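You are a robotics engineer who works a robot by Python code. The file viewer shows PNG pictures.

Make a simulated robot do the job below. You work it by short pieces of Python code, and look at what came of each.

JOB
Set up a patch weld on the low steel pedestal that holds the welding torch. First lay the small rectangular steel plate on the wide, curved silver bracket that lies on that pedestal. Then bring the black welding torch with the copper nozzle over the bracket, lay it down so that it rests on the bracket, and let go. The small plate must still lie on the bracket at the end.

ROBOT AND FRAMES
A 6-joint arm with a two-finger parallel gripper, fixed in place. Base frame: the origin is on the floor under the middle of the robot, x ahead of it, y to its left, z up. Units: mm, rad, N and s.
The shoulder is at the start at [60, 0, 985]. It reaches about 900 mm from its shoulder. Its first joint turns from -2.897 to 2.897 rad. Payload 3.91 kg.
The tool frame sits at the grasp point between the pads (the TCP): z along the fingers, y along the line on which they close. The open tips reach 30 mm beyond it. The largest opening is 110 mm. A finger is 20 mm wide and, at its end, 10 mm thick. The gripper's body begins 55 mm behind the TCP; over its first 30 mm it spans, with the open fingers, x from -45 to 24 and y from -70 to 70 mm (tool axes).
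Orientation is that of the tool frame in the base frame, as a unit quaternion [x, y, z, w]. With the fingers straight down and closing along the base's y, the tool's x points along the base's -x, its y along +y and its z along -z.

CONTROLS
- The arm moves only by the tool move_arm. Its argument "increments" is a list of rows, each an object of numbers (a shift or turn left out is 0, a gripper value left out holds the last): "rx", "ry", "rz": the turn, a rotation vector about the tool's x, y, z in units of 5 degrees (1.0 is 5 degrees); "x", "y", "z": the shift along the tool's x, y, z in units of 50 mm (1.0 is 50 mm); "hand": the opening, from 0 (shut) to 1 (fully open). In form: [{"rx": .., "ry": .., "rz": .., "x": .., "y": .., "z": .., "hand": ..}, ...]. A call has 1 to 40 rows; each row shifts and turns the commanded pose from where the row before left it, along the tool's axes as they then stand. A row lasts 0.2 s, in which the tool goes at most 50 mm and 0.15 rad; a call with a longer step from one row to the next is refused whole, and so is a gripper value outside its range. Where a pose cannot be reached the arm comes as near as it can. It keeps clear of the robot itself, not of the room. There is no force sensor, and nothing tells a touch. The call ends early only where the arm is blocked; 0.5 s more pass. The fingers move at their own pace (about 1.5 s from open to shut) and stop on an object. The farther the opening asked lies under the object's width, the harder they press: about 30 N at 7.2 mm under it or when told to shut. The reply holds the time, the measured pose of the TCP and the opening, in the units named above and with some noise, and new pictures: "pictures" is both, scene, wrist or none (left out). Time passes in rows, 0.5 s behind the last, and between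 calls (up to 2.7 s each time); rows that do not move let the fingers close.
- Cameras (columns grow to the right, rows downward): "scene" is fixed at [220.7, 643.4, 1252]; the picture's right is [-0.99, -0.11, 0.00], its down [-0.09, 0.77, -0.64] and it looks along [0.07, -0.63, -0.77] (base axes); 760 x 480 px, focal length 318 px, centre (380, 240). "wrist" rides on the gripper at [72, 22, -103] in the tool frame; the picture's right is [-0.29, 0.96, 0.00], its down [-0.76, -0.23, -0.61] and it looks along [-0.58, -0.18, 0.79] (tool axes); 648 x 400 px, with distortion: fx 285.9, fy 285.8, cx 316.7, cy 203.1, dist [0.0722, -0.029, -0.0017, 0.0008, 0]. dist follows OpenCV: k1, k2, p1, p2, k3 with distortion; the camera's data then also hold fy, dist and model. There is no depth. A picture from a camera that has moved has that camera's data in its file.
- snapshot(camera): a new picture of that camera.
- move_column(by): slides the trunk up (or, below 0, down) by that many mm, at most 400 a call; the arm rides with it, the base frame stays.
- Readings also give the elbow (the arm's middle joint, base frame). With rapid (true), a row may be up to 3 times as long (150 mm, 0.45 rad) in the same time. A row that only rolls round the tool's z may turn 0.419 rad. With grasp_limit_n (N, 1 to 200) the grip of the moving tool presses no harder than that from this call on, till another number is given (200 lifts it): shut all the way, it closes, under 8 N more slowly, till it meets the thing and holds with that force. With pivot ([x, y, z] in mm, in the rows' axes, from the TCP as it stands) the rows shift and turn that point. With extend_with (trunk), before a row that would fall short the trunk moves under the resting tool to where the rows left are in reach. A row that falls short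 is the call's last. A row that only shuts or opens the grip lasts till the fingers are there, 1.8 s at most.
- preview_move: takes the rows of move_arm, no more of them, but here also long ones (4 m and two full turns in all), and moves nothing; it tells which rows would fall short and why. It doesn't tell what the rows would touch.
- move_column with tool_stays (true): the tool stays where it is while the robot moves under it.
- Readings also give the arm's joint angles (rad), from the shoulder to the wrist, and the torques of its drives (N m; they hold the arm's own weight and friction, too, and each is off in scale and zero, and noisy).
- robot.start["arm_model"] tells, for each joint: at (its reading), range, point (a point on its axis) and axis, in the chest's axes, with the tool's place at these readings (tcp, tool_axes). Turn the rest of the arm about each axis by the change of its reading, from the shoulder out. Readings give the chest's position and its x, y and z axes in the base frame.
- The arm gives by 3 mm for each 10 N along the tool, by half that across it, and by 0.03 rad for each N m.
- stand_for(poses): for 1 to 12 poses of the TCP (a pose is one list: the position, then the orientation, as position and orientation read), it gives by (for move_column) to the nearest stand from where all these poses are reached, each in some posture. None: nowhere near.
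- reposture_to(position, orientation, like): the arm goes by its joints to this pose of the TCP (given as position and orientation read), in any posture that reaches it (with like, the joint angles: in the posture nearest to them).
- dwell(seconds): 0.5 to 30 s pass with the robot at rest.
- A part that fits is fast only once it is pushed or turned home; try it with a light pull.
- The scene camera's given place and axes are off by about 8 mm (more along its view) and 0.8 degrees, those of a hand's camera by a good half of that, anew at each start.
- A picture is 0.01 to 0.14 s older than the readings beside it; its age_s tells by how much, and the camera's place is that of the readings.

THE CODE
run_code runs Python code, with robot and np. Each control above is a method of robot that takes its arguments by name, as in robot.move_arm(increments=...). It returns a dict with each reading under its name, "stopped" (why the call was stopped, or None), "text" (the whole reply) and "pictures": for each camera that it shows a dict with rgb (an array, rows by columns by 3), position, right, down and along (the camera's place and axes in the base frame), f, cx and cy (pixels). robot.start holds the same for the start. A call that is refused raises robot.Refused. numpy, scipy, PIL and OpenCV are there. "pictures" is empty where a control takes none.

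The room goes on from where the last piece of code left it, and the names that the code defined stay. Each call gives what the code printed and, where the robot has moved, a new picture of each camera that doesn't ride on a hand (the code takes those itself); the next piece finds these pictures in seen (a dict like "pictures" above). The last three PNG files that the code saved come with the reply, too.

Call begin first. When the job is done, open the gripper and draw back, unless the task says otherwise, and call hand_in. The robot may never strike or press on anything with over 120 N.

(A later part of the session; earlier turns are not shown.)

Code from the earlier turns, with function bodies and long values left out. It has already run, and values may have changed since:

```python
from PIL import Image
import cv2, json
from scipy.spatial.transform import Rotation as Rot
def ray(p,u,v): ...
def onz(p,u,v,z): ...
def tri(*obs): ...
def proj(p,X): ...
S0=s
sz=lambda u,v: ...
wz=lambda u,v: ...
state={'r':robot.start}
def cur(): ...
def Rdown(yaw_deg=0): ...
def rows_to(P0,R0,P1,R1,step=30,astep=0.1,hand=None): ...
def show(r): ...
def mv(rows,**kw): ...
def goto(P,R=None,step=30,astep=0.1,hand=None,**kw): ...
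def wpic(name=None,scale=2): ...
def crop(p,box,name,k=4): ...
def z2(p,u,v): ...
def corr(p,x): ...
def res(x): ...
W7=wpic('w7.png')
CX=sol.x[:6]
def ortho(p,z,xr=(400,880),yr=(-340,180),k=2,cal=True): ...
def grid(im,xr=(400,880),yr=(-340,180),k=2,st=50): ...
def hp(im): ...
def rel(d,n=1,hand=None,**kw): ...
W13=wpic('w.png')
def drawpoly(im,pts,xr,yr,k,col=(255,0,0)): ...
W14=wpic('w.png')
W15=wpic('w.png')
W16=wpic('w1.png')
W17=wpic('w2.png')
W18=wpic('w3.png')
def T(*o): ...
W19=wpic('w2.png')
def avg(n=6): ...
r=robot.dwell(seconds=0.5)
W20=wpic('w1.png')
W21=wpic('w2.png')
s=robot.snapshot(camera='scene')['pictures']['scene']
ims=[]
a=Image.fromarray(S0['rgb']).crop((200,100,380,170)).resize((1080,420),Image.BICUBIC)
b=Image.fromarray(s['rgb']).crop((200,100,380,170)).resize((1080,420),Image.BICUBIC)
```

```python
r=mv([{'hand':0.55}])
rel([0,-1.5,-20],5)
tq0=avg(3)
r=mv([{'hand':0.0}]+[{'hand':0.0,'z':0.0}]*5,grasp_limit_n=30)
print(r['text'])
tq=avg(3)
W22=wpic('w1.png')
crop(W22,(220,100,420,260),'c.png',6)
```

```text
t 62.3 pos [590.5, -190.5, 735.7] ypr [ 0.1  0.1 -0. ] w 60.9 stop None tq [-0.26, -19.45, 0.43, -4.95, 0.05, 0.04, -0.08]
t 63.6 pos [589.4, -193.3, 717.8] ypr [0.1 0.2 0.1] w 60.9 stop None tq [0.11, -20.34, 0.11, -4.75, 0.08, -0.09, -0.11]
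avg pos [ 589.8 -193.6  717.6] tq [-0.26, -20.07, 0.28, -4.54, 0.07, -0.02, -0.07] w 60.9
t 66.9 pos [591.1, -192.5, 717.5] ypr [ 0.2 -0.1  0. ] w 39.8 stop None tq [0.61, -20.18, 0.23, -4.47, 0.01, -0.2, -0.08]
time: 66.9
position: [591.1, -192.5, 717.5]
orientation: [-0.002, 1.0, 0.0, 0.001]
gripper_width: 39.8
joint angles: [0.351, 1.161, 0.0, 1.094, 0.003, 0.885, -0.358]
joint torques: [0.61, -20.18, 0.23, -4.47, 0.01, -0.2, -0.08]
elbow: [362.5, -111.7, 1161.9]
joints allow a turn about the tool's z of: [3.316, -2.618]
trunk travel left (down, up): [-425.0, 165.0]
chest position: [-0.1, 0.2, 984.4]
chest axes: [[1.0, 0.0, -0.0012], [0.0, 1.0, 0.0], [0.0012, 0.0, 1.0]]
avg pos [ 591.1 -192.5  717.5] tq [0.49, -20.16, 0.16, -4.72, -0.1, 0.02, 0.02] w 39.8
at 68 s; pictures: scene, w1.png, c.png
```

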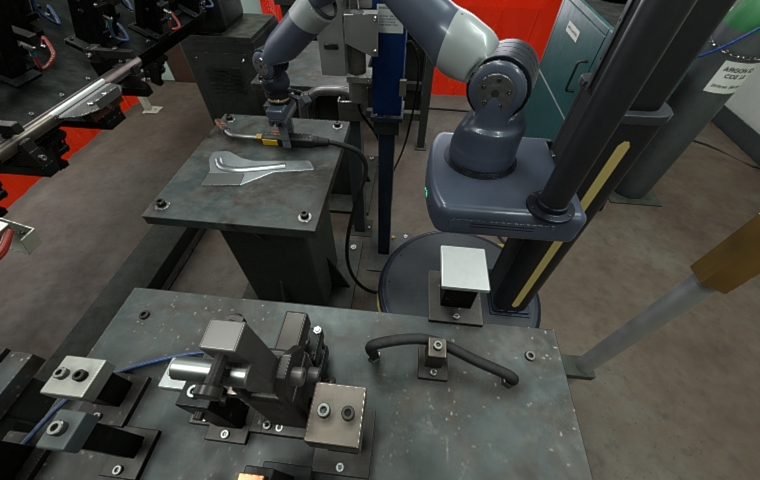

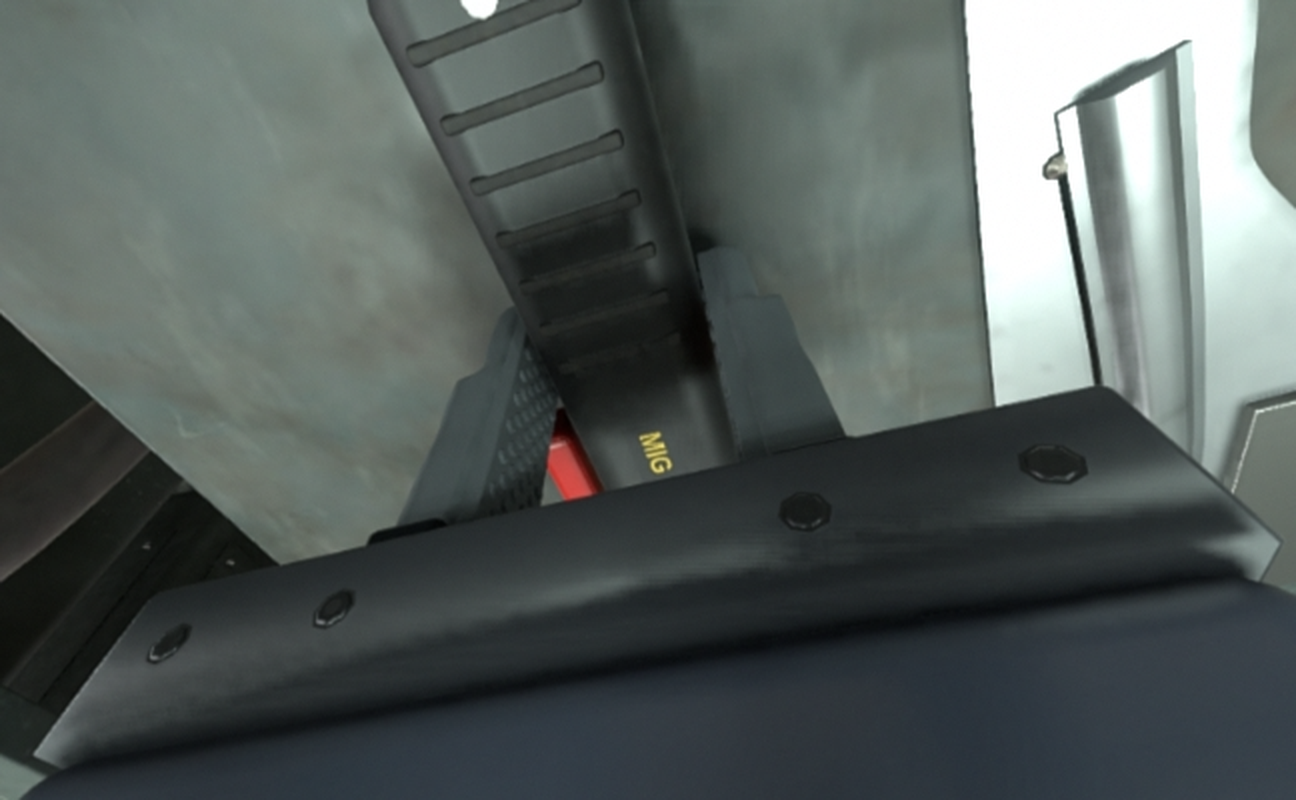

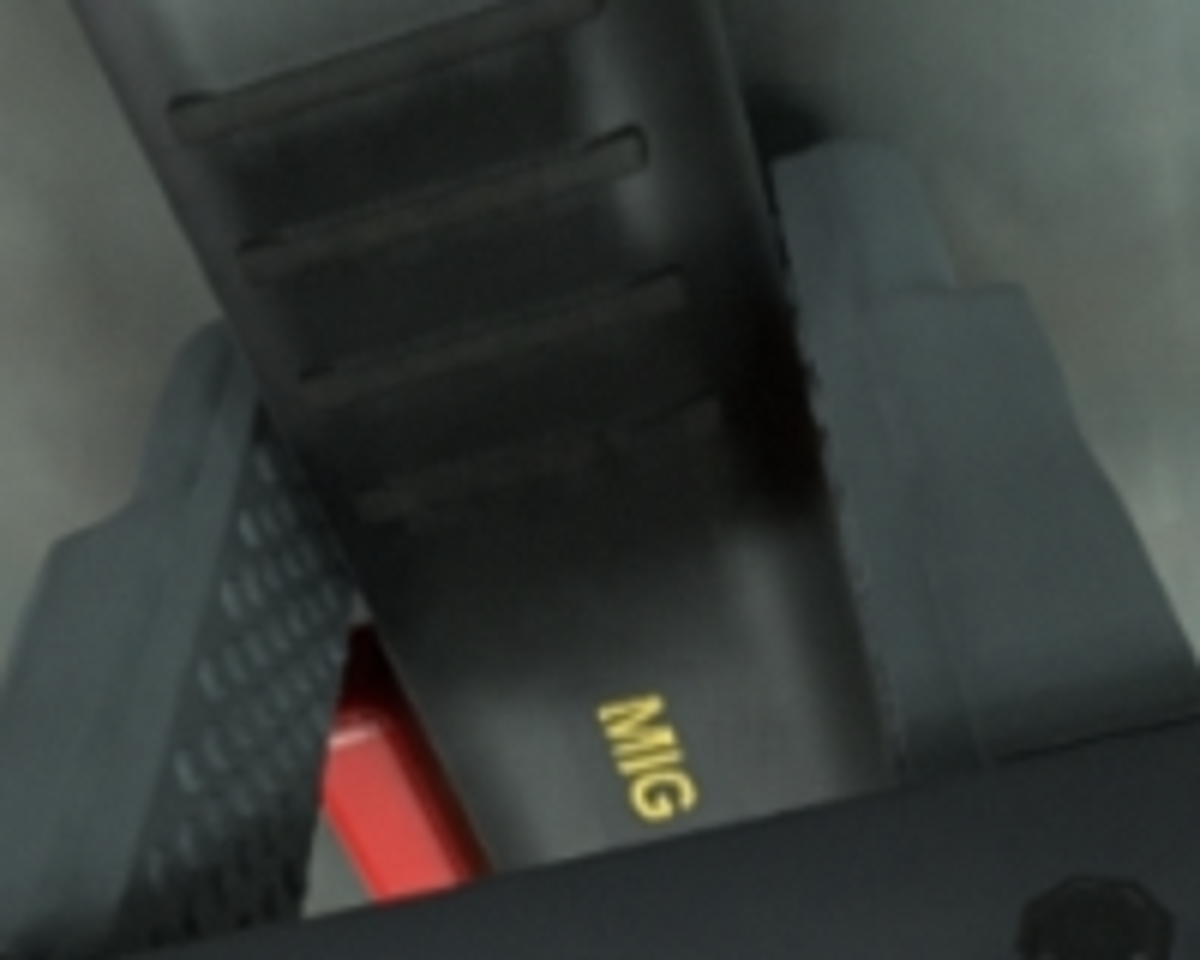

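```python
for i in range(3):
    rel([0,0,3],2,hand=0.0)
tq=avg(3)
W23=wpic('w1.png')
```

```text
t 69.2 pos [590.0, -193.1, 717.8] ypr [0.1 0.2 0.2] w 39.8 stop None tq [-0.21, -22.78, 0.21, -6.34, 0.0, -0.03, -0.08]
t 69.6 pos [589.9, -193.7, 721.2] ypr [0.1 0.1 0.1] w 39.8 stop None tq [-0.24, -23.35, 0.16, -6.01, 0.04, -0.07, -0.06]
t 70.5 pos [589.8, -193.7, 724.0] ypr [0.1 0.  0.1] w 39.8 stop None tq [0.17, -23.7, 0.19, -6.11, 0.02, -0.19, -0.15]
avg pos [ 589.7 -193.8  723.7] tq [-0.25, -23.3, 0.21, -6.37, 0.03, -0.1, -0.09] w 39.8
at 72 s; pictures: scene, w1.png
```

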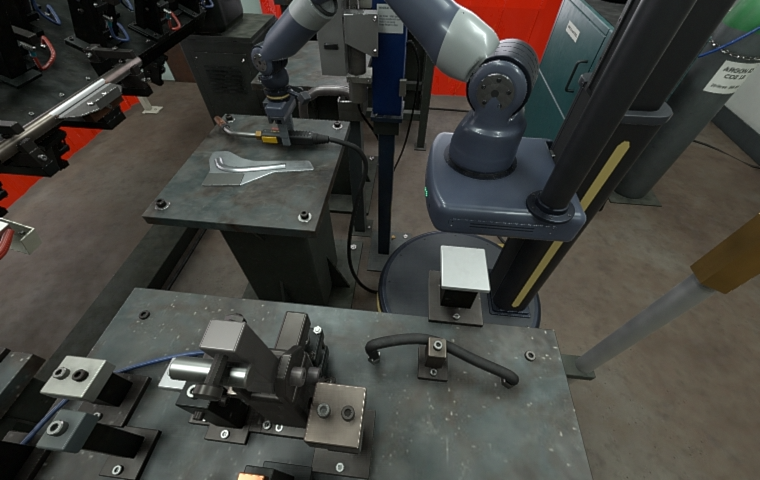

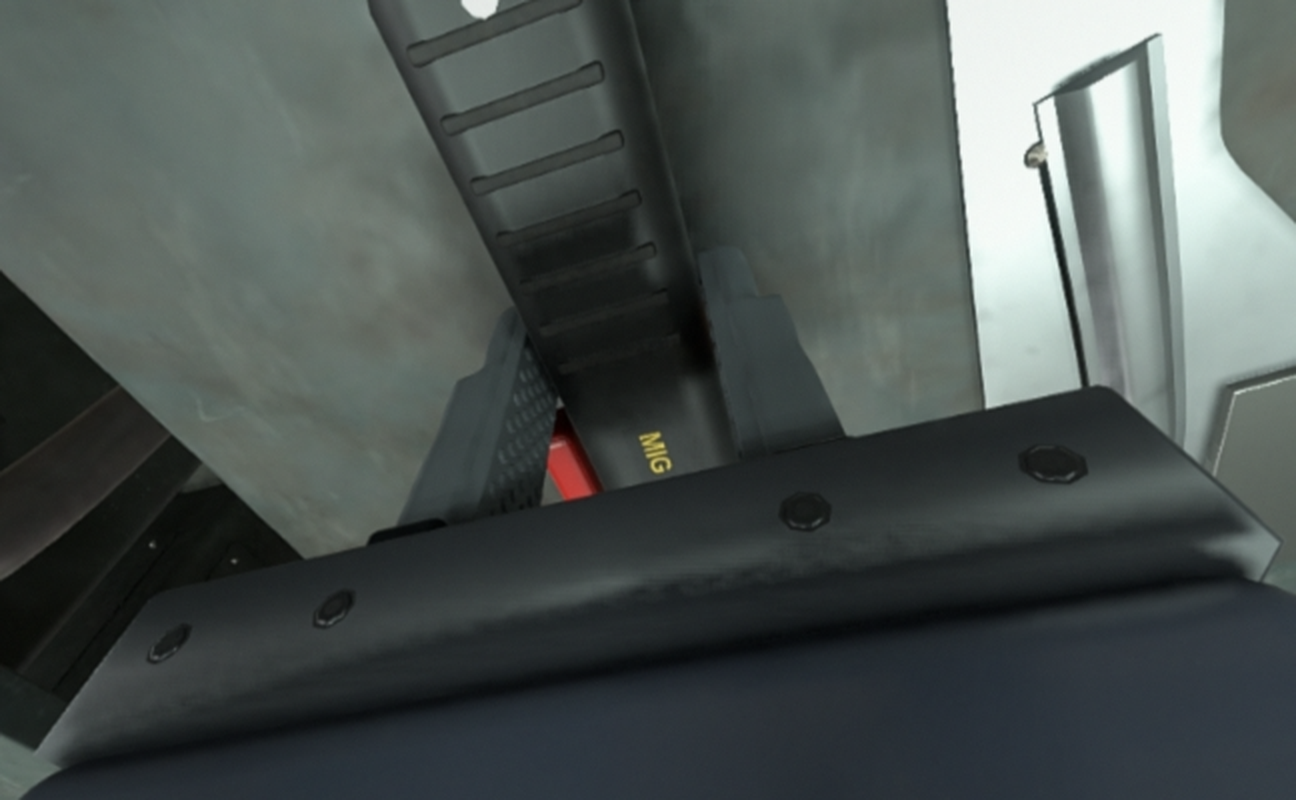

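```python
rel([0,0,45],8,hand=0.0)
r=goto([688,-61,765],Rdown(0),step=9,hand=0.0)
tqh=avg(4)
W24=wpic('w1.png')
s=robot.snapshot(camera='scene')['pictures']['scene']; crop(s,(140,80,400,260),'s.png',4)
im,m=ortho(W24,688,(600,820),(-140,40),4)
im=grid(im,(600,820),(-140,40),4,20)
Image.fromarray(im).save('o.png')
```

```text
t 73.8 pos [589.8, -193.5, 769.2] ypr [ 0.1 -0.1  0.1] w 39.8 stop None tq [-0.16, -22.61, 0.08, -7.07, -0.02, 0.0, -0.08]
t 78.1 pos [687.7, -61.3, 766.0] ypr [ 0.6  0.3 -0. ] w 39.8 stop None tq [-0.81, -27.08, 0.21, -8.89, 0.44, -0.83, 0.05]
avg pos [687.7 -61.3 766. ] tq [-0.83, -26.65, 0.18, -9.11, 0.36, -0.76, 0.09] w 39.8
at 80 s; pictures: scene, w1.png, s.png, o.png
```

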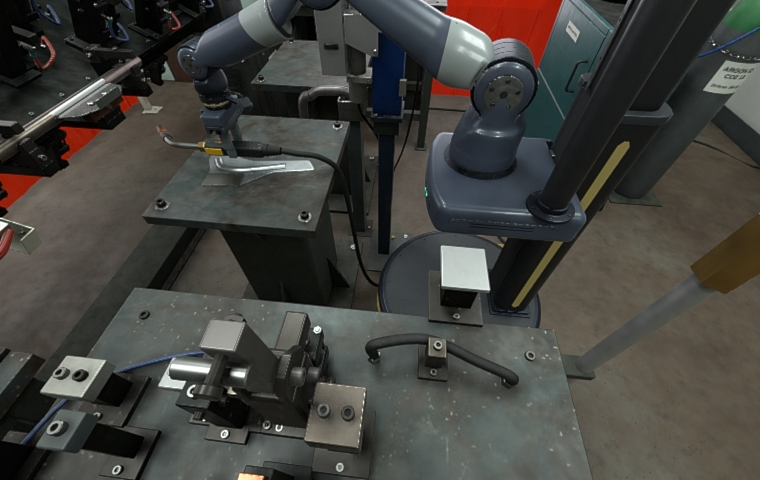

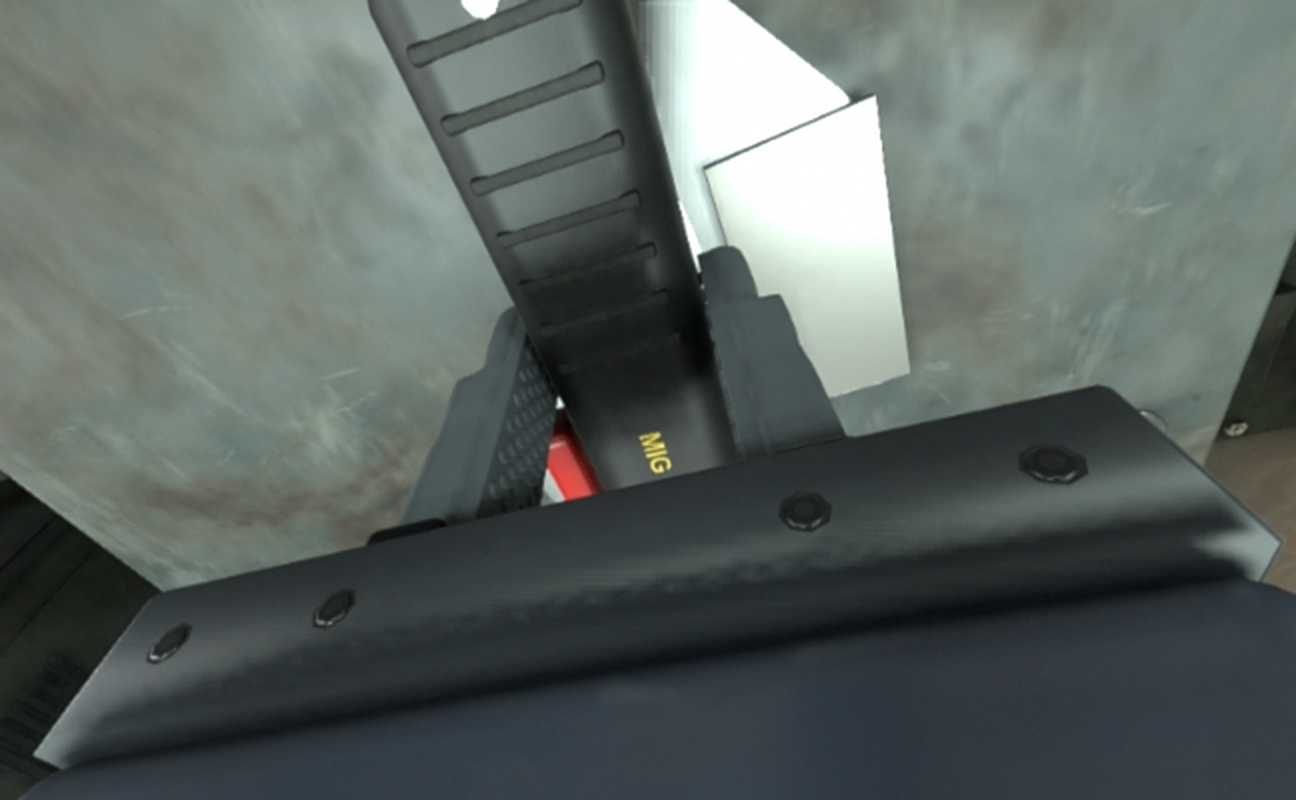

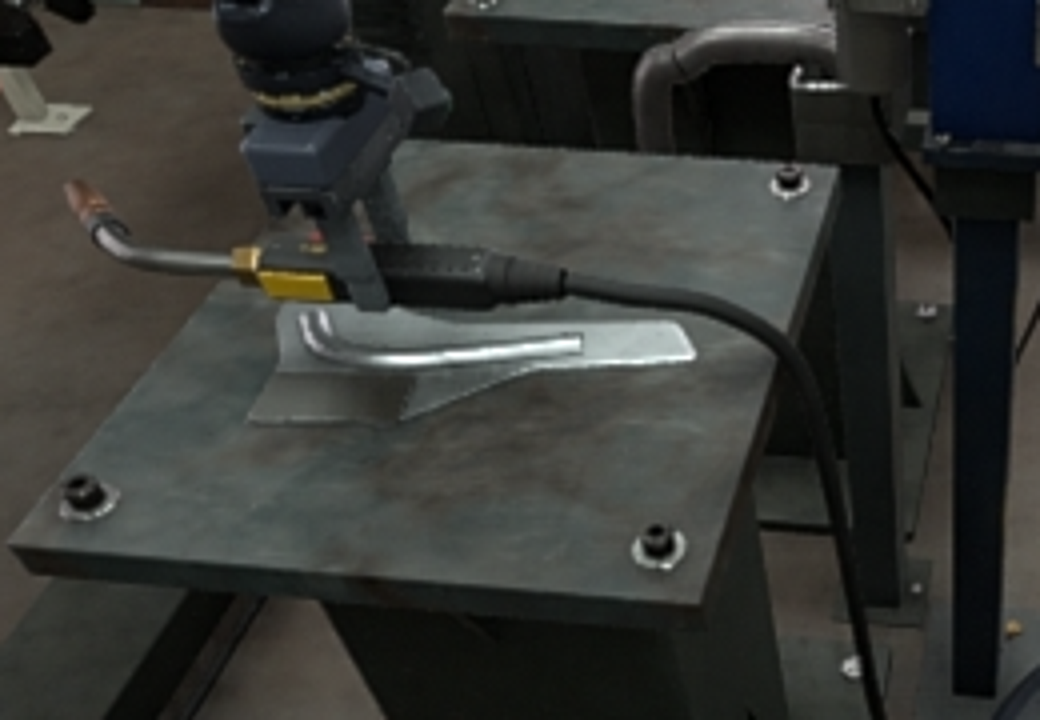

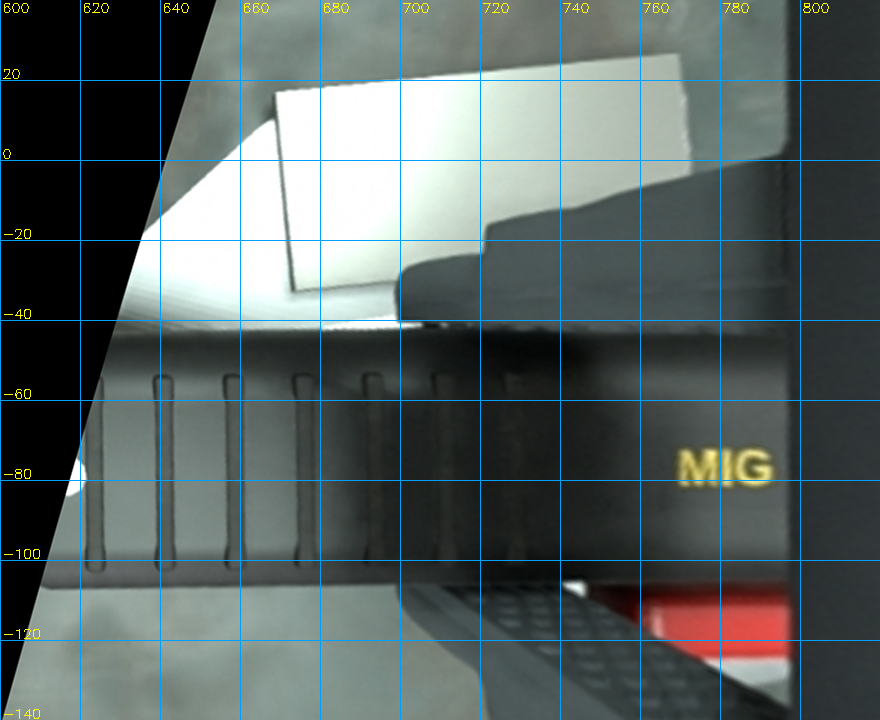

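```python
rel([0,0,-26],7,hand=0.0)
tqh=avg(4)
s=robot.snapshot(camera='scene')['pictures']['scene']; crop(s,(140,100,420,320),'s.png',4)
```

```text
t 81.9 pos [688.4, -60.4, 741.0] ypr [ 0.   0.8 -0.5] w 39.8 stop None tq [0.04, -25.47, 0.2, -8.31, 0.19, -0.69, -0.06]
avg pos [688.4 -60.5 741.3] tq [-0.55, -25.7, 0.22, -8.05, 0.2, -0.68, -0.01] w 39.8
at 84 s; pictures: scene, s.png
```

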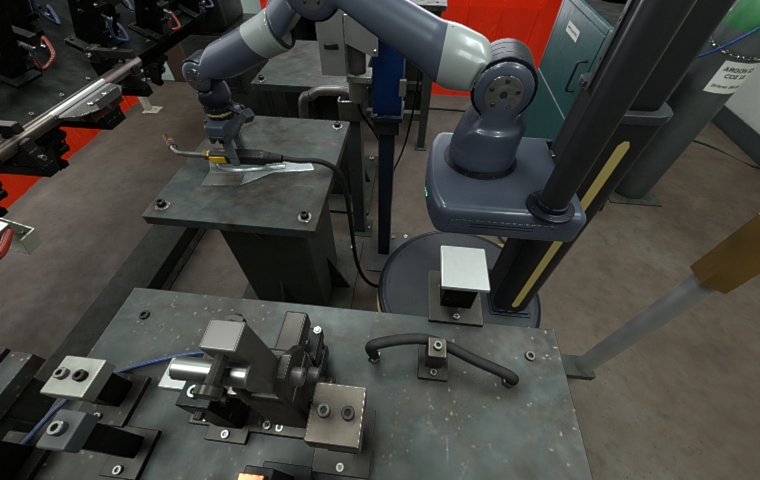

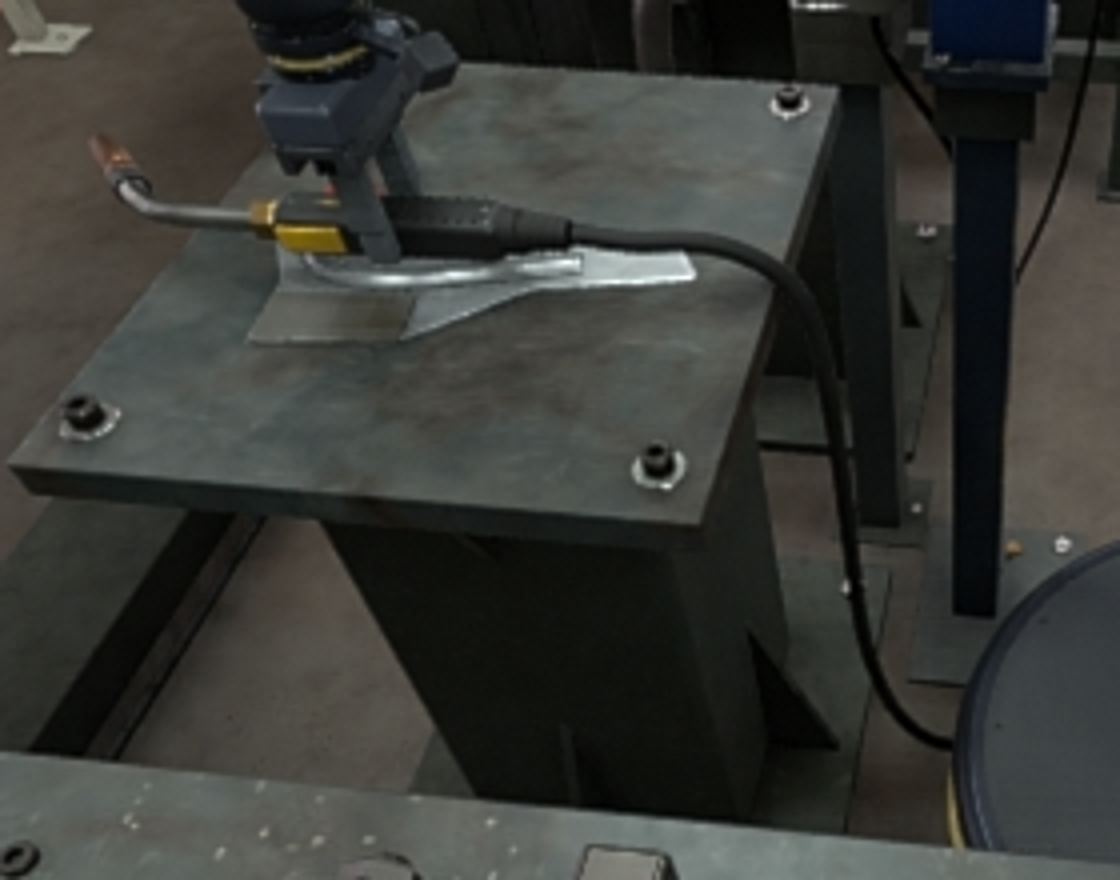

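```python
rel([20,3,0],5,hand=0.0)
avg(3)
rel([-10,-1.5,0],4,hand=0.0)
avg(3)
rel([-10,-1.5,0],4,hand=0.0)
tqh=avg(4)
s=robot.snapshot(camera='scene')['pictures']['scene']; crop(s,(140,100,420,320),'s.png',4)
```

```text
t 85.3 pos [706.3, -55.7, 738.9] ypr [ 0.1  0.9 -0.5] w 39.8 stop None tq [-1.57, -28.03, 0.23, -10.31, 0.37, -1.65, 0.09]
avg pos [706.3 -55.6 738.9] tq [-1.09, -28.12, 0.26, -10.29, 0.4, -1.63, 0.09] w 39.8
t 87.9 pos [698.8, -58.8, 740.3] ypr [-0.1  0.8 -0.5] w 39.8 stop None tq [-1.08, -25.8, 0.21, -8.54, 0.16, -0.75, 0.02]
avg pos [698.8 -58.6 740.1] tq [-0.49, -26.29, 0.19, -8.61, 0.17, -0.85, -0.03] w 39.8
t 91.3 pos [688.5, -60.3, 740.7] ypr [-0.1  0.8 -0.5] w 39.8 stop None tq [-0.67, -25.55, 0.34, -8.33, 0.1, -0.68, -0.06]
avg pos [688.6 -60.3 740.9] tq [-0.34, -25.83, 0.17, -8.24, 0.12, -0.74, -0.05] w 39.8
at 93 s; pictures: scene, s.png
```

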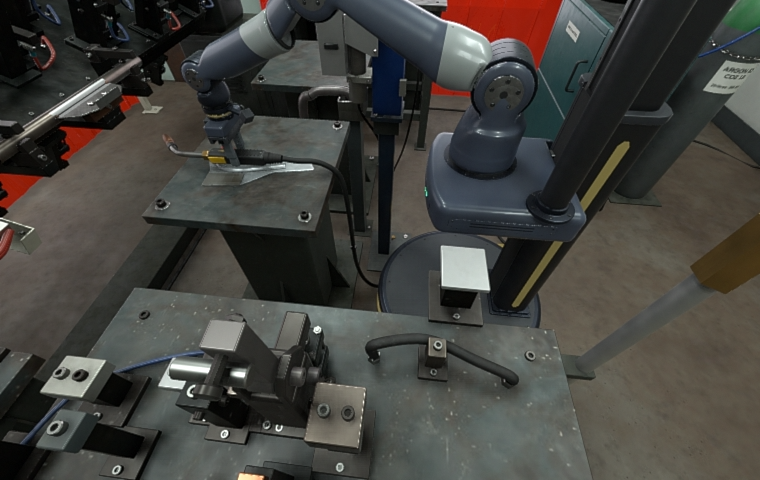

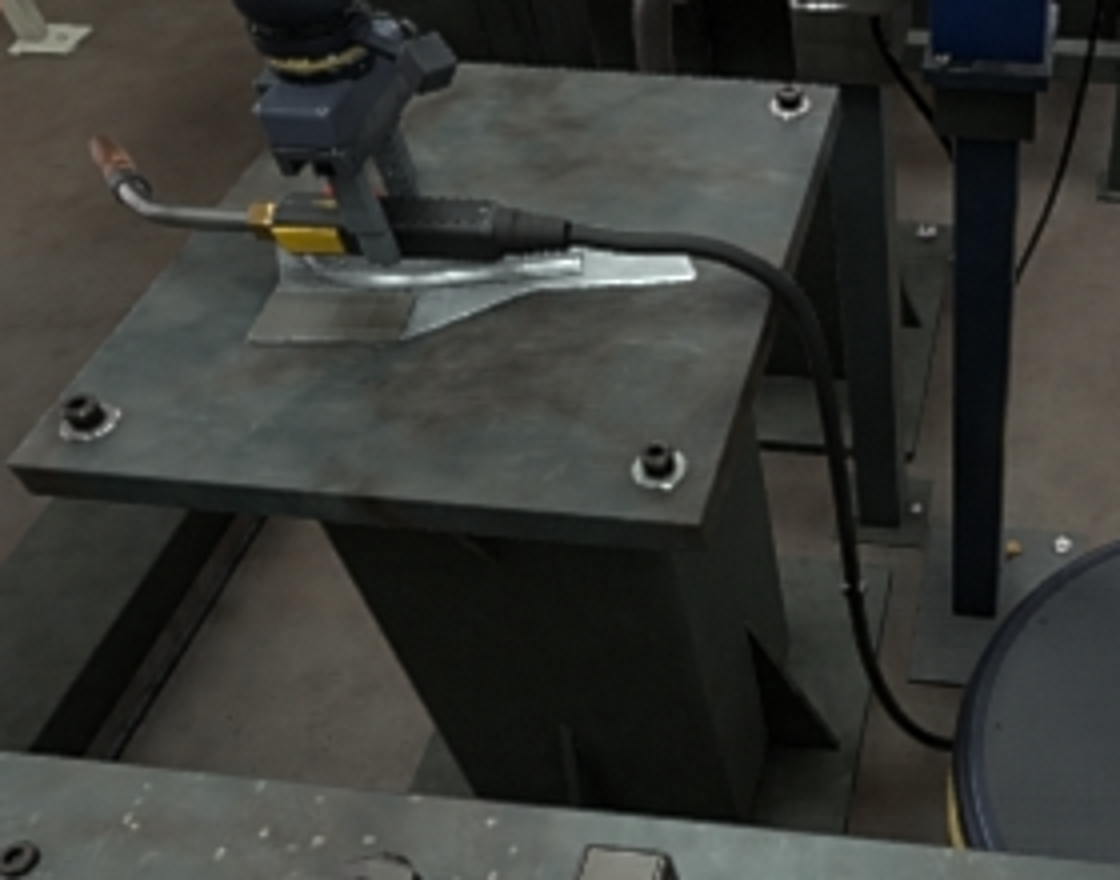

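```python
for i in range(5):
    rel([-14,0,0],4,hand=0.0)
    avg(4)
print(state['r']['elbow'])
s=robot.snapshot(camera='scene')['pictures']['scene']; crop(s,(140,100,420,320),'s.png',4)
W25=wpic('w1.png')
```

```text
t 94.4 pos [676.8, -60.6, 739.7] ypr [-0.1  0.6 -0.3] w 39.8 stop None tq [-0.22, -25.02, 0.37, -8.25, 0.08, -0.53, -0.08]
avg pos [676.9 -60.6 739.7] tq [-0.39, -25.28, 0.1, -7.89, 0.13, -0.61, -0.05] w 39.8
t 97.7 pos [662.1, -60.2, 740.3] ypr [-0.2  0.3 -0.5] w 39.8 stop None tq [-0.52, -24.68, 0.03, -7.85, 0.11, -0.45, -0.09]
avg pos [662.3 -60.2 740.1] tq [-0.27, -24.66, 0.2, -7.52, 0.08, -0.45, -0.07] w 39.8
t 100.8 pos [647.7, -58.7, 741.3] ypr [-0.1  0.1 -0.2] w 39.8 stop None tq [-0.07, -24.31, 0.26, -7.16, 0.09, -0.14, -0.1]
avg pos [647.7 -58.8 741.2] tq [-0.27, -24.23, 0.18, -7.12, 0.08, -0.23, -0.06] w 39.8
t 104.1 pos [635.0, -59.9, 739.9] ypr [-0.1  0.1 -0.2] w 39.8 stop None tq [0.08, -22.99, 0.19, -7.08, 0.11, -0.04, -0.14]
avg pos [635.4 -59.8 739.5] tq [-0.23, -23.85, 0.11, -6.65, 0.03, -0.08, -0.05] w 39.8
t 107.2 pos [621.3, -59.2, 739.0] ypr [-0.1  0.1 -0.1] w 39.8 stop None tq [0.1, -23.56, 0.16, -6.47, 0.05, -0.08, -0.11]
avg pos [621.4 -59.3 738.9] tq [-0.21, -23.21, 0.24, -6.35, 0.03, -0.08, -0.06] w 39.8
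[374.2, -32.1, 1173.9]
at 109 s; pictures: scene, s.png, w1.png
```

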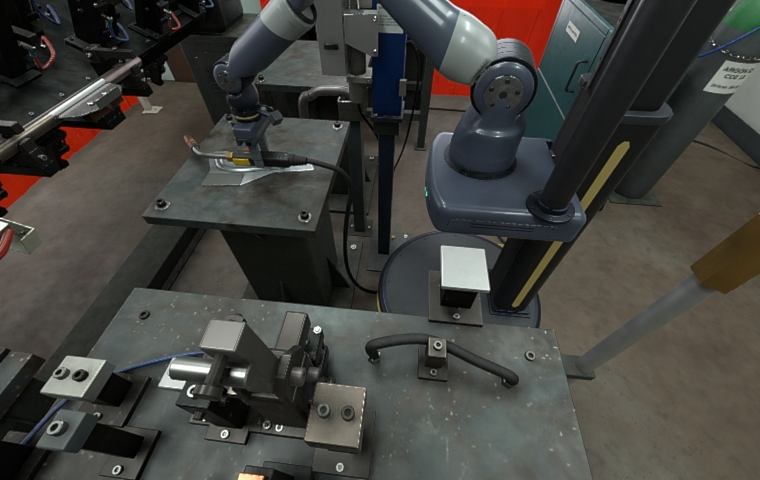

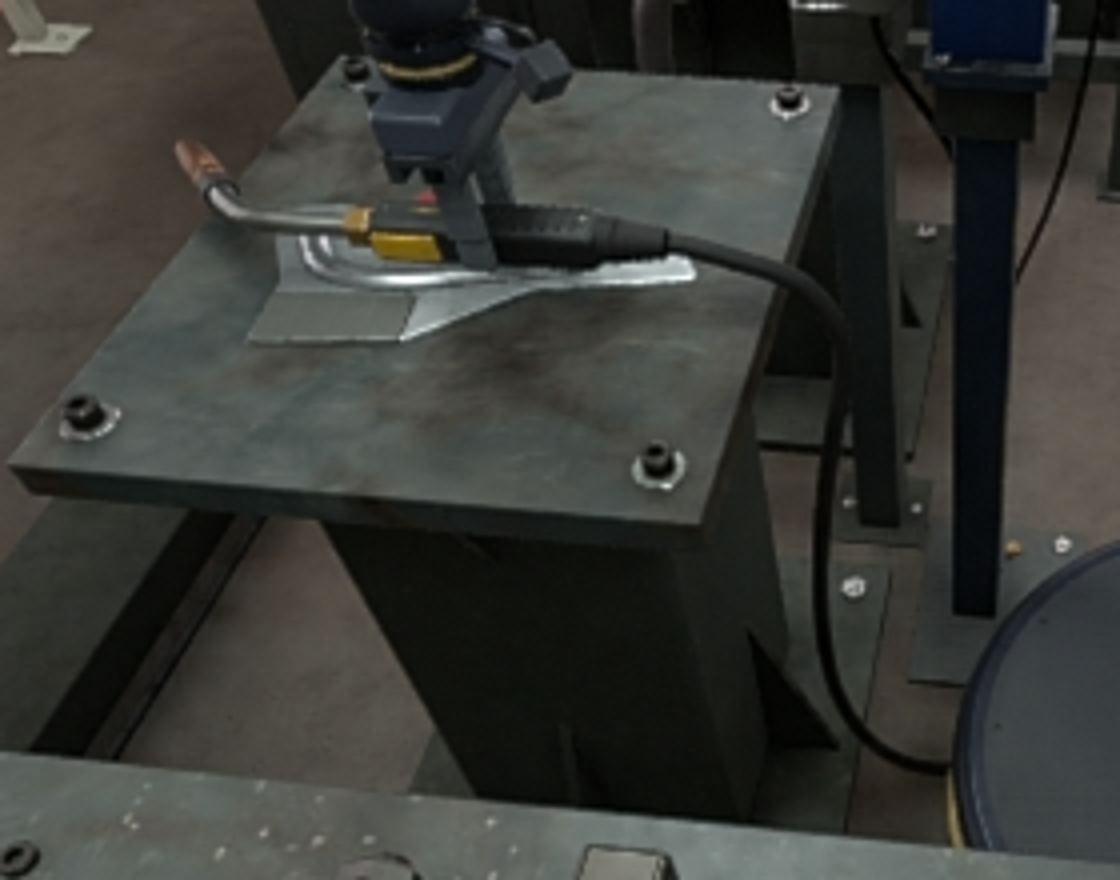

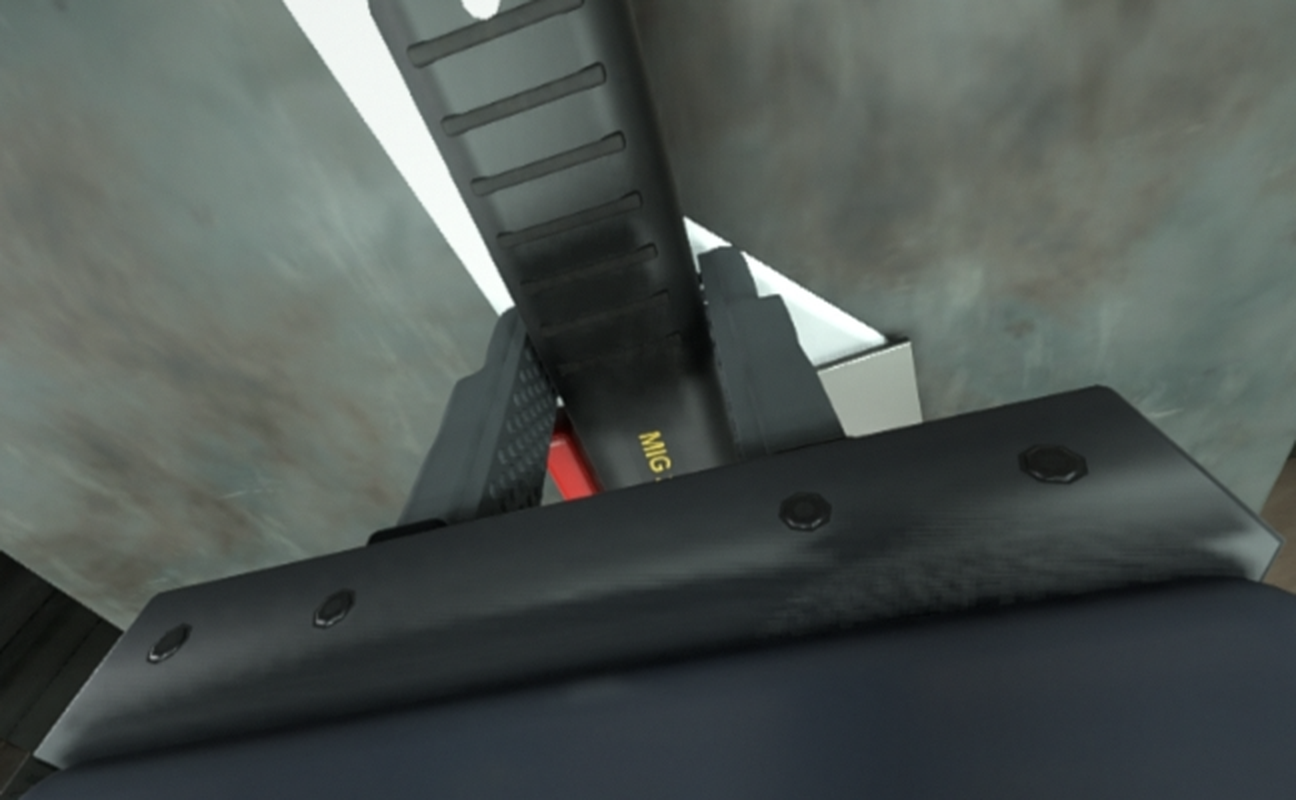

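```python
P,R=cur()
r=goto([641,-77,739],Rdown(0),step=6,hand=0.0)
tqh=avg(4)
rel([0,0,-6],3,hand=0.0)
for i in range(14):
    r=rel([0,0,-1.0],hand=0.0)
    if r['joint torques'][1]>tqh[1]+1.2: break
avg(3)
W26=wpic('w1.png')
s=robot.snapshot(camera='scene')['pictures']['scene']; crop(s,(170,110,370,210),'s.png',6)
```

```text
t 110.7 pos [640.1, -77.6, 740.1] ypr [-0.1  0.1 -0.1] w 39.8 stop None tq [0.13, -24.41, 0.18, -6.6, -0.02, -0.14, -0.1]
avg pos [640.2 -77.6 740.3] tq [-0.24, -24.07, 0.19, -6.85, 0.04, -0.08, -0.07] w 39.8
t 113.7 pos [640.5, -77.1, 734.4] ypr [-0.1  0.2 -0.1] w 39.8 stop None tq [-0.15, -24.03, 0.16, -7.01, 0.05, -0.12, -0.1]
t 114.2 pos [639.5, -76.0, 733.7] ypr [-0.1  0.1 -0.1] w 39.8 stop None tq [-0.07, -23.76, 0.19, -7.07, 0.03, -0.13, -0.02]
t 114.9 pos [639.5, -77.7, 732.1] ypr [-0.2  0.1 -0.1] w 39.8 stop None tq [-0.51, -24.58, 0.23, -6.75, -0.01, -0.28, -0.06]
t 115.3 pos [640.2, -77.8, 731.3] ypr [-0.1  0.1 -0.1] w 39.8 stop None tq [-0.03, -23.84, 0.16, -6.87, 0.11, -0.18, -0.09]
t 115.8 pos [639.0, -77.3, 730.2] ypr [-0.2  0.1 -0.1] w 39.8 stop None tq [-0.25, -23.58, 0.21, -6.82, 0.02, -0.19, -0.07]
t 116.3 pos [640.5, -77.6, 728.6] ypr [-0.1  0.2 -0.1] w 39.8 stop None tq [-0.75, -23.83, 0.22, -7.11, -0.01, -0.19, -0.06]
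t 117.0 pos [640.0, -77.8, 727.9] ypr [ 0.   0.2 -0.1] w 39.8 stop None tq [-0.09, -24.08, 0.17, -7.09, 0.08, -0.31, -0.12]
t 117.5 pos [638.8, -78.8, 728.2] ypr [-0.1  0.2 -0.1] w 39.8 stop None tq [-0.58, -23.85, 0.13, -7.24, 0.02, -0.32, -0.04]
t 117.9 pos [639.7, -78.3, 727.6] ypr [-0.1  0.3 -0.1] w 39.8 stop None tq [-0.38, -23.88, 0.2, -6.76, 0.02, -0.28, -0.06]
t 118.3 pos [640.1, -78.2, 727.1] ypr [ 0.   0.2 -0.1] w 39.8 stop None tq [-0.31, -22.65, 0.15, -5.86, 0.21, -0.39, -0.15]
avg pos [640.  -78.2 727.1] tq [-0.51, -22.07, 0.15, -5.75, 0.05, -0.29, -0.11] w 39.8
at 120 s; pictures: scene, w1.png, s.png
```

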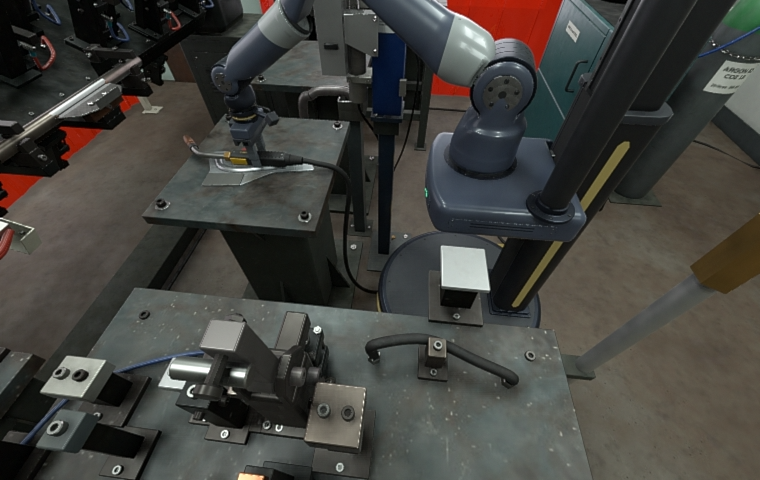

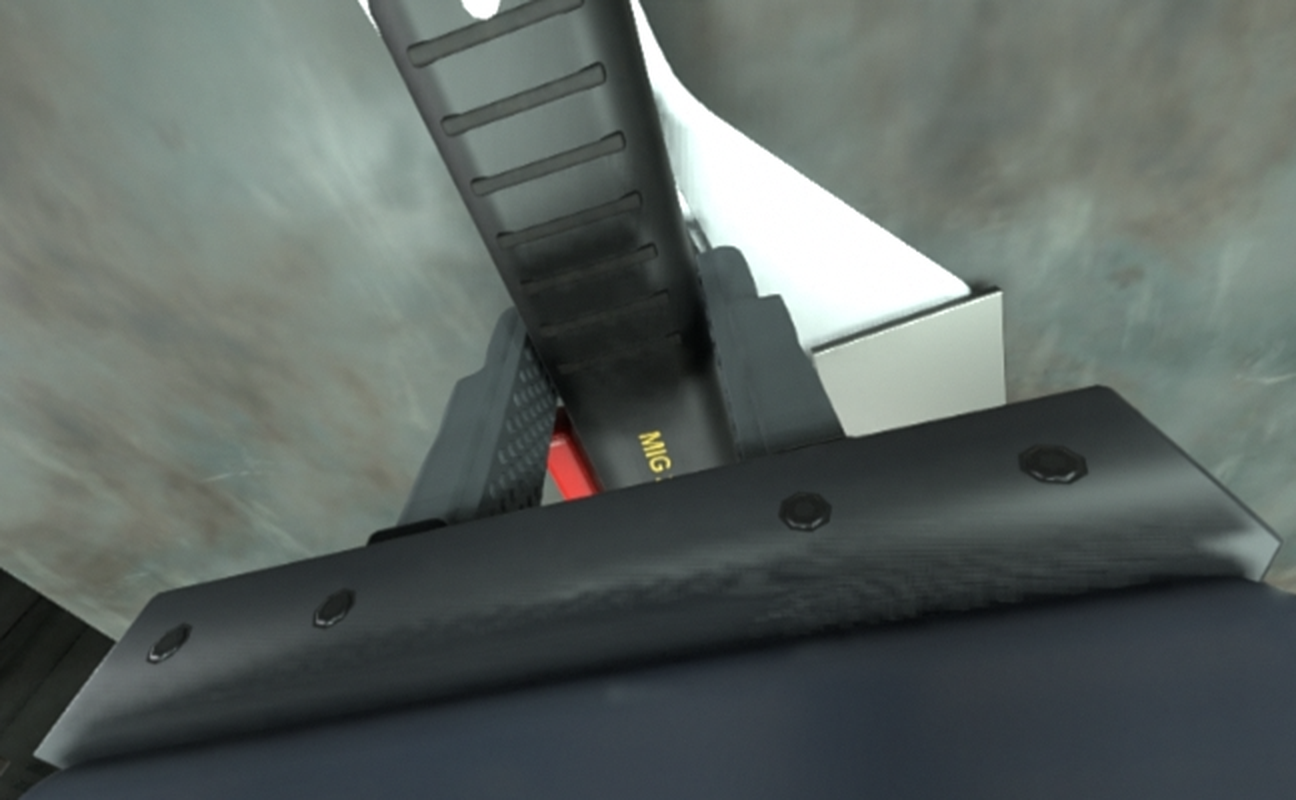

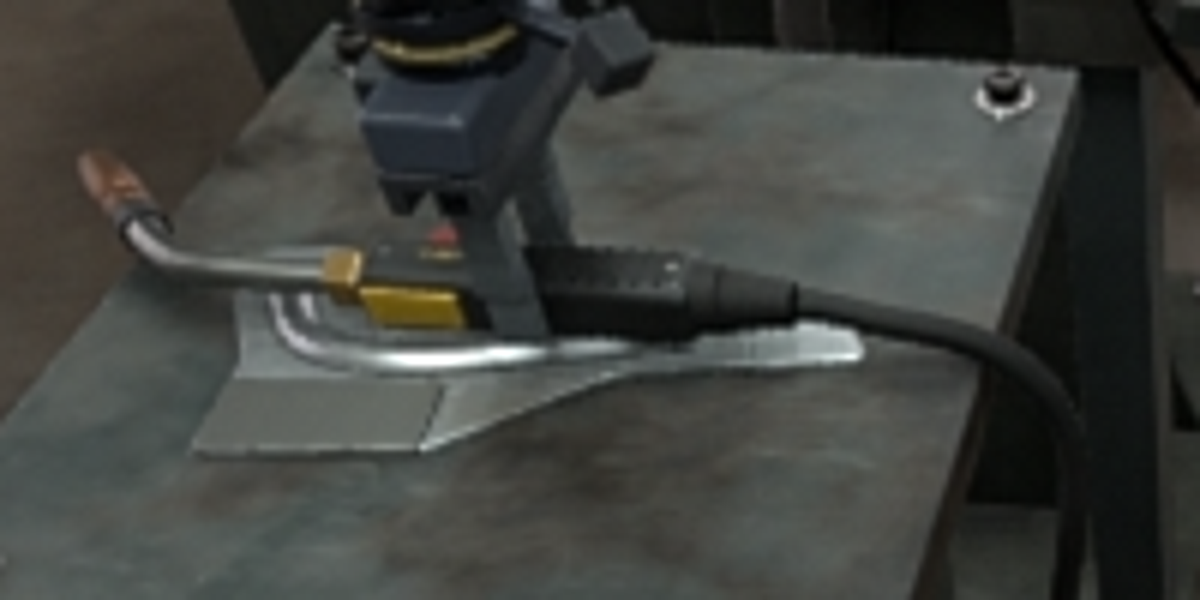

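```python
rel([-4,0,8],3,hand=0.0)
def O(p,u,v,z): return onz(corr(p,CX),u/2-.25,v/2-.25,z)
print('collar',T((W13,90,582),(W14,46,642),(W7,207,484),(W15,245,492)))
print('tip',O(W13,68,668,698),O(W14,28,722,698),O(W7,210,520,698))
print('bend',O(W16,450,290,698),O(W16,440,360,698),O(W16,400,170,698))
print('edge',O(W16,450,456,682),O(W16,800,388,682),O(W16,1200,305,682))
out=None
for p in [W18,W16,W17,W15]:
    im,m=ortho(p,687,(470,900),(-180,50),2.5)
    if out is None: out=im*0
    out[m>0]=im[m>0]
Image.fromarray(grid(out,(470,900),(-180,50),2.5,20)).save('o.png')
```

```text
t 120.8 pos [635.2, -78.3, 733.6] ypr [-0.2  0.  -0. ] w 39.8 stop None tq [0.01, -23.74, 0.15, -6.44, 0.08, -0.15, -0.12]
collar (array([ 801.8, -223.1,  703.3]), array([1.8, 1. , 3.7, 3.3]))
tip [ 859.3 -283.7  698. ] [ 860.5 -286.   698. ] [ 863.1 -282.5  698. ]
bend [ 768.7 -197.   698. ] [ 799.3 -216.4  698. ] [ 721.3 -193.4  698. ]
edge [ 867.3 -247.5  682. ] [870.4 -56.1 682. ] [870.4 120.7 682. ]
at 121 s; pictures: scene, o.png
```

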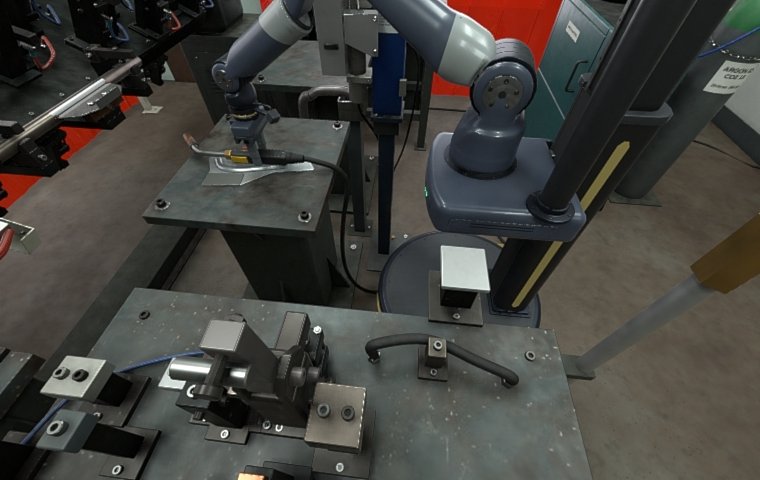

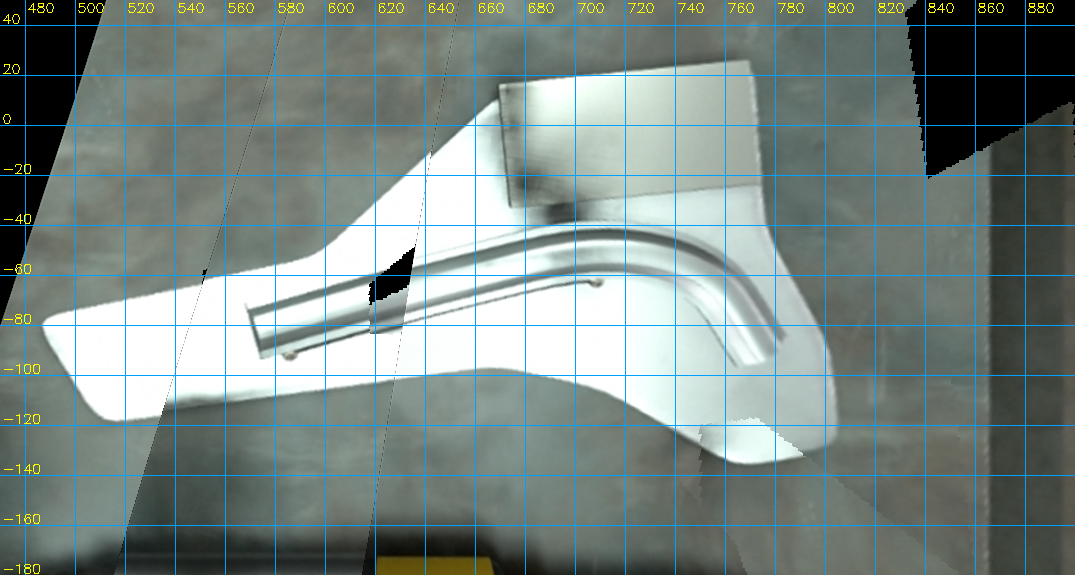

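```python
from scipy.optimize import minimize
from scipy.ndimage import distance_transform_edt, map_coordinates
X0,Y0=440,-220
H=np.zeros((300*2,520*2),'f4')
tp=lambda a:((np.array(a)-[X0,Y0])*2).astype(np.int32)
br=[(487,-78),(598,-50),(670,12),(768,26),(776,-40),(800,-85),(804,-127),(765,-136),(712,-106),(665,-97),(512,-118)]
cv2.fillPoly(H,[tp(br)],3.3)
cl=np.ones(H.shape,np.uint8); cv2.polylines(cl,[tp([(576,-81),(640,-63.5),(680,-53),(710,-50),(738,-54),(758,-68),(773,-90)])],False,0,1)
d=distance_transform_edt(cl)/2
H=np.where(d<9,3.3+6.5*np.sqrt(np.clip(1-(d/9)**2,0,1)),H)
H[:,int((870-X0)*2):]=-100
def torch_pts(rr):
    P=[]
    for x in np.arange(-80,80.1,2):
        for y in np.arange(-20,20.1,1):
            e=max(abs(y)-(20-rr),0); ex=max(abs(x)-(80-rr),0); q=e*e+ex*ex
            if rr==0: P.append((x,y,0))
            elif q<=rr*rr: P.append((x,y,rr-np.sqrt(rr*rr-q)))
    n=len(P)
    for x in (82,97): P+= [(x,-7,6),(x,7,6)]
    for x in np.arange(100,175,3): P.append((x,0,12))
    for t in np.linspace(0,1,15): P.append((175+37*t,-5-26*t,12))
    m=len(P)
    for t in np.linspace(0,1,30): P.append((212+58*t,-31-59*t,7.5))
    return np.array(P,float),n,m
def rest(x,y,yaw,rr,com=(14,-4,18)):
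    P,n,m=torch_pts(rr); com=np.array(com,float)
    def gaps(a):
        R=Rot.from_euler('xyz',[a[0],a[1],yaw],degrees=True); Q=R.apply(P)+[x,y,0]
        h=map_coordinates(H,[(Q[:,1]-Y0)*2,(Q[:,0]-X0)*2],order=1,mode='nearest'); g=Q[:,2]-h
        return R,g,Q
    def f(a):
        R,g,Q=gaps(a); return R.apply(com)[2]-g.min()
    o=minimize(f,[3,0.7],method='Nelder-Mead',options=dict(xatol=.02,fatol=.002,initial_simplex=[[3,.7],[4,.7],[3,1]]))
    R,g,Q=gaps(o.x); z=-g.min(); g=g+z
    print(f'x{x} y{y} yaw{yaw} r{rr}: roll {o.x[0]:.1f} pitch {o.x[1]:.1f} z {z:.1f} nozzle gap {g[m:].min():.1f} neck gap {g[n:m].min():.1f} lowest handle {Q[:n,2].min()+z:.1f}')
for yaw,y in [(0,-72),(0,-76),(4,-72),(4,-76),(8,-72),(8,-76),(12,-72),(12,-76),(15,-74)]:
    for rr in (0,7): rest(635,y,yaw,rr)
```

```text
x635 y-72 yaw0 r0: roll 9.2 pitch 2.0 z 9.4 nozzle gap 0.0 neck gap 6.9 lowest handle 3.4
x635 y-72 yaw0 r7: roll 8.0 pitch 2.2 z 9.0 nozzle gap 0.0 neck gap 6.2 lowest handle 4.3
x635 y-76 yaw0 r0: roll 7.6 pitch 1.9 z 8.6 nozzle gap 1.2 neck gap 6.4 lowest handle 3.3
x635 y-76 yaw0 r7: roll 7.8 pitch 2.1 z 8.4 nozzle gap 0.0 neck gap 5.7 lowest handle 4.0
x635 y-72 yaw4 r0: roll 10.7 pitch 1.6 z 9.3 nozzle gap 1.0 neck gap 5.7 lowest handle 3.3
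x635 y-72 yaw4 r7: roll 10.7 pitch 1.8 z 9.1 nozzle gap 0.0 neck gap 5.2 lowest handle 4.3
x635 y-76 yaw4 r0: roll 9.6 pitch 1.4 z 8.6 nozzle gap 2.0 neck gap 7.5 lowest handle 3.3
x635 y-76 yaw4 r7: roll 9.4 pitch 1.9 z 8.2 nozzle gap 0.0 neck gap 6.2 lowest handle 3.6
x635 y-72 yaw8 r0: roll 12.8 pitch 1.0 z 9.2 nozzle gap 1.9 neck gap 5.0 lowest handle 3.3
x635 y-72 yaw8 r7: roll 13.7 pitch 1.3 z 9.0 nozzle gap 0.0 neck gap 4.5 lowest handle 4.1
x635 y-76 yaw8 r0: roll 11.2 pitch 0.9 z 8.5 nozzle gap 3.0 neck gap 5.0 lowest handle 3.3
x635 y-76 yaw8 r7: roll 12.9 pitch 1.2 z 8.1 nozzle gap 0.0 neck gap 4.4 lowest handle 3.5
x635 y-72 yaw12 r0: roll 16.2 pitch 0.2 z 9.1 nozzle gap 2.5 neck gap 5.0 lowest handle 3.3
x635 y-72 yaw12 r7: roll 17.7 pitch 0.4 z 8.9 nozzle gap 0.0 neck gap 4.2 lowest handle 4.1
x635 y-76 yaw12 r0: roll 14.5 pitch 0.0 z 8.3 nozzle gap 3.7 neck gap 6.2 lowest handle 3.3
x635 y-76 yaw12 r7: roll 19.1 pitch -0.1 z 8.1 nozzle gap 0.0 neck gap 6.4 lowest handle 3.3
x635 y-74 yaw15 r0: roll 13.8 pitch -0.6 z 8.7 nozzle gap 6.9 neck gap 4.6 lowest handle 3.1
x635 y-74 yaw15 r7: roll 20.5 pitch -0.2 z 8.6 nozzle gap 0.0 neck gap 3.2 lowest handle 3.3
at 121 s; pictures: none, as the robot has not moved
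```

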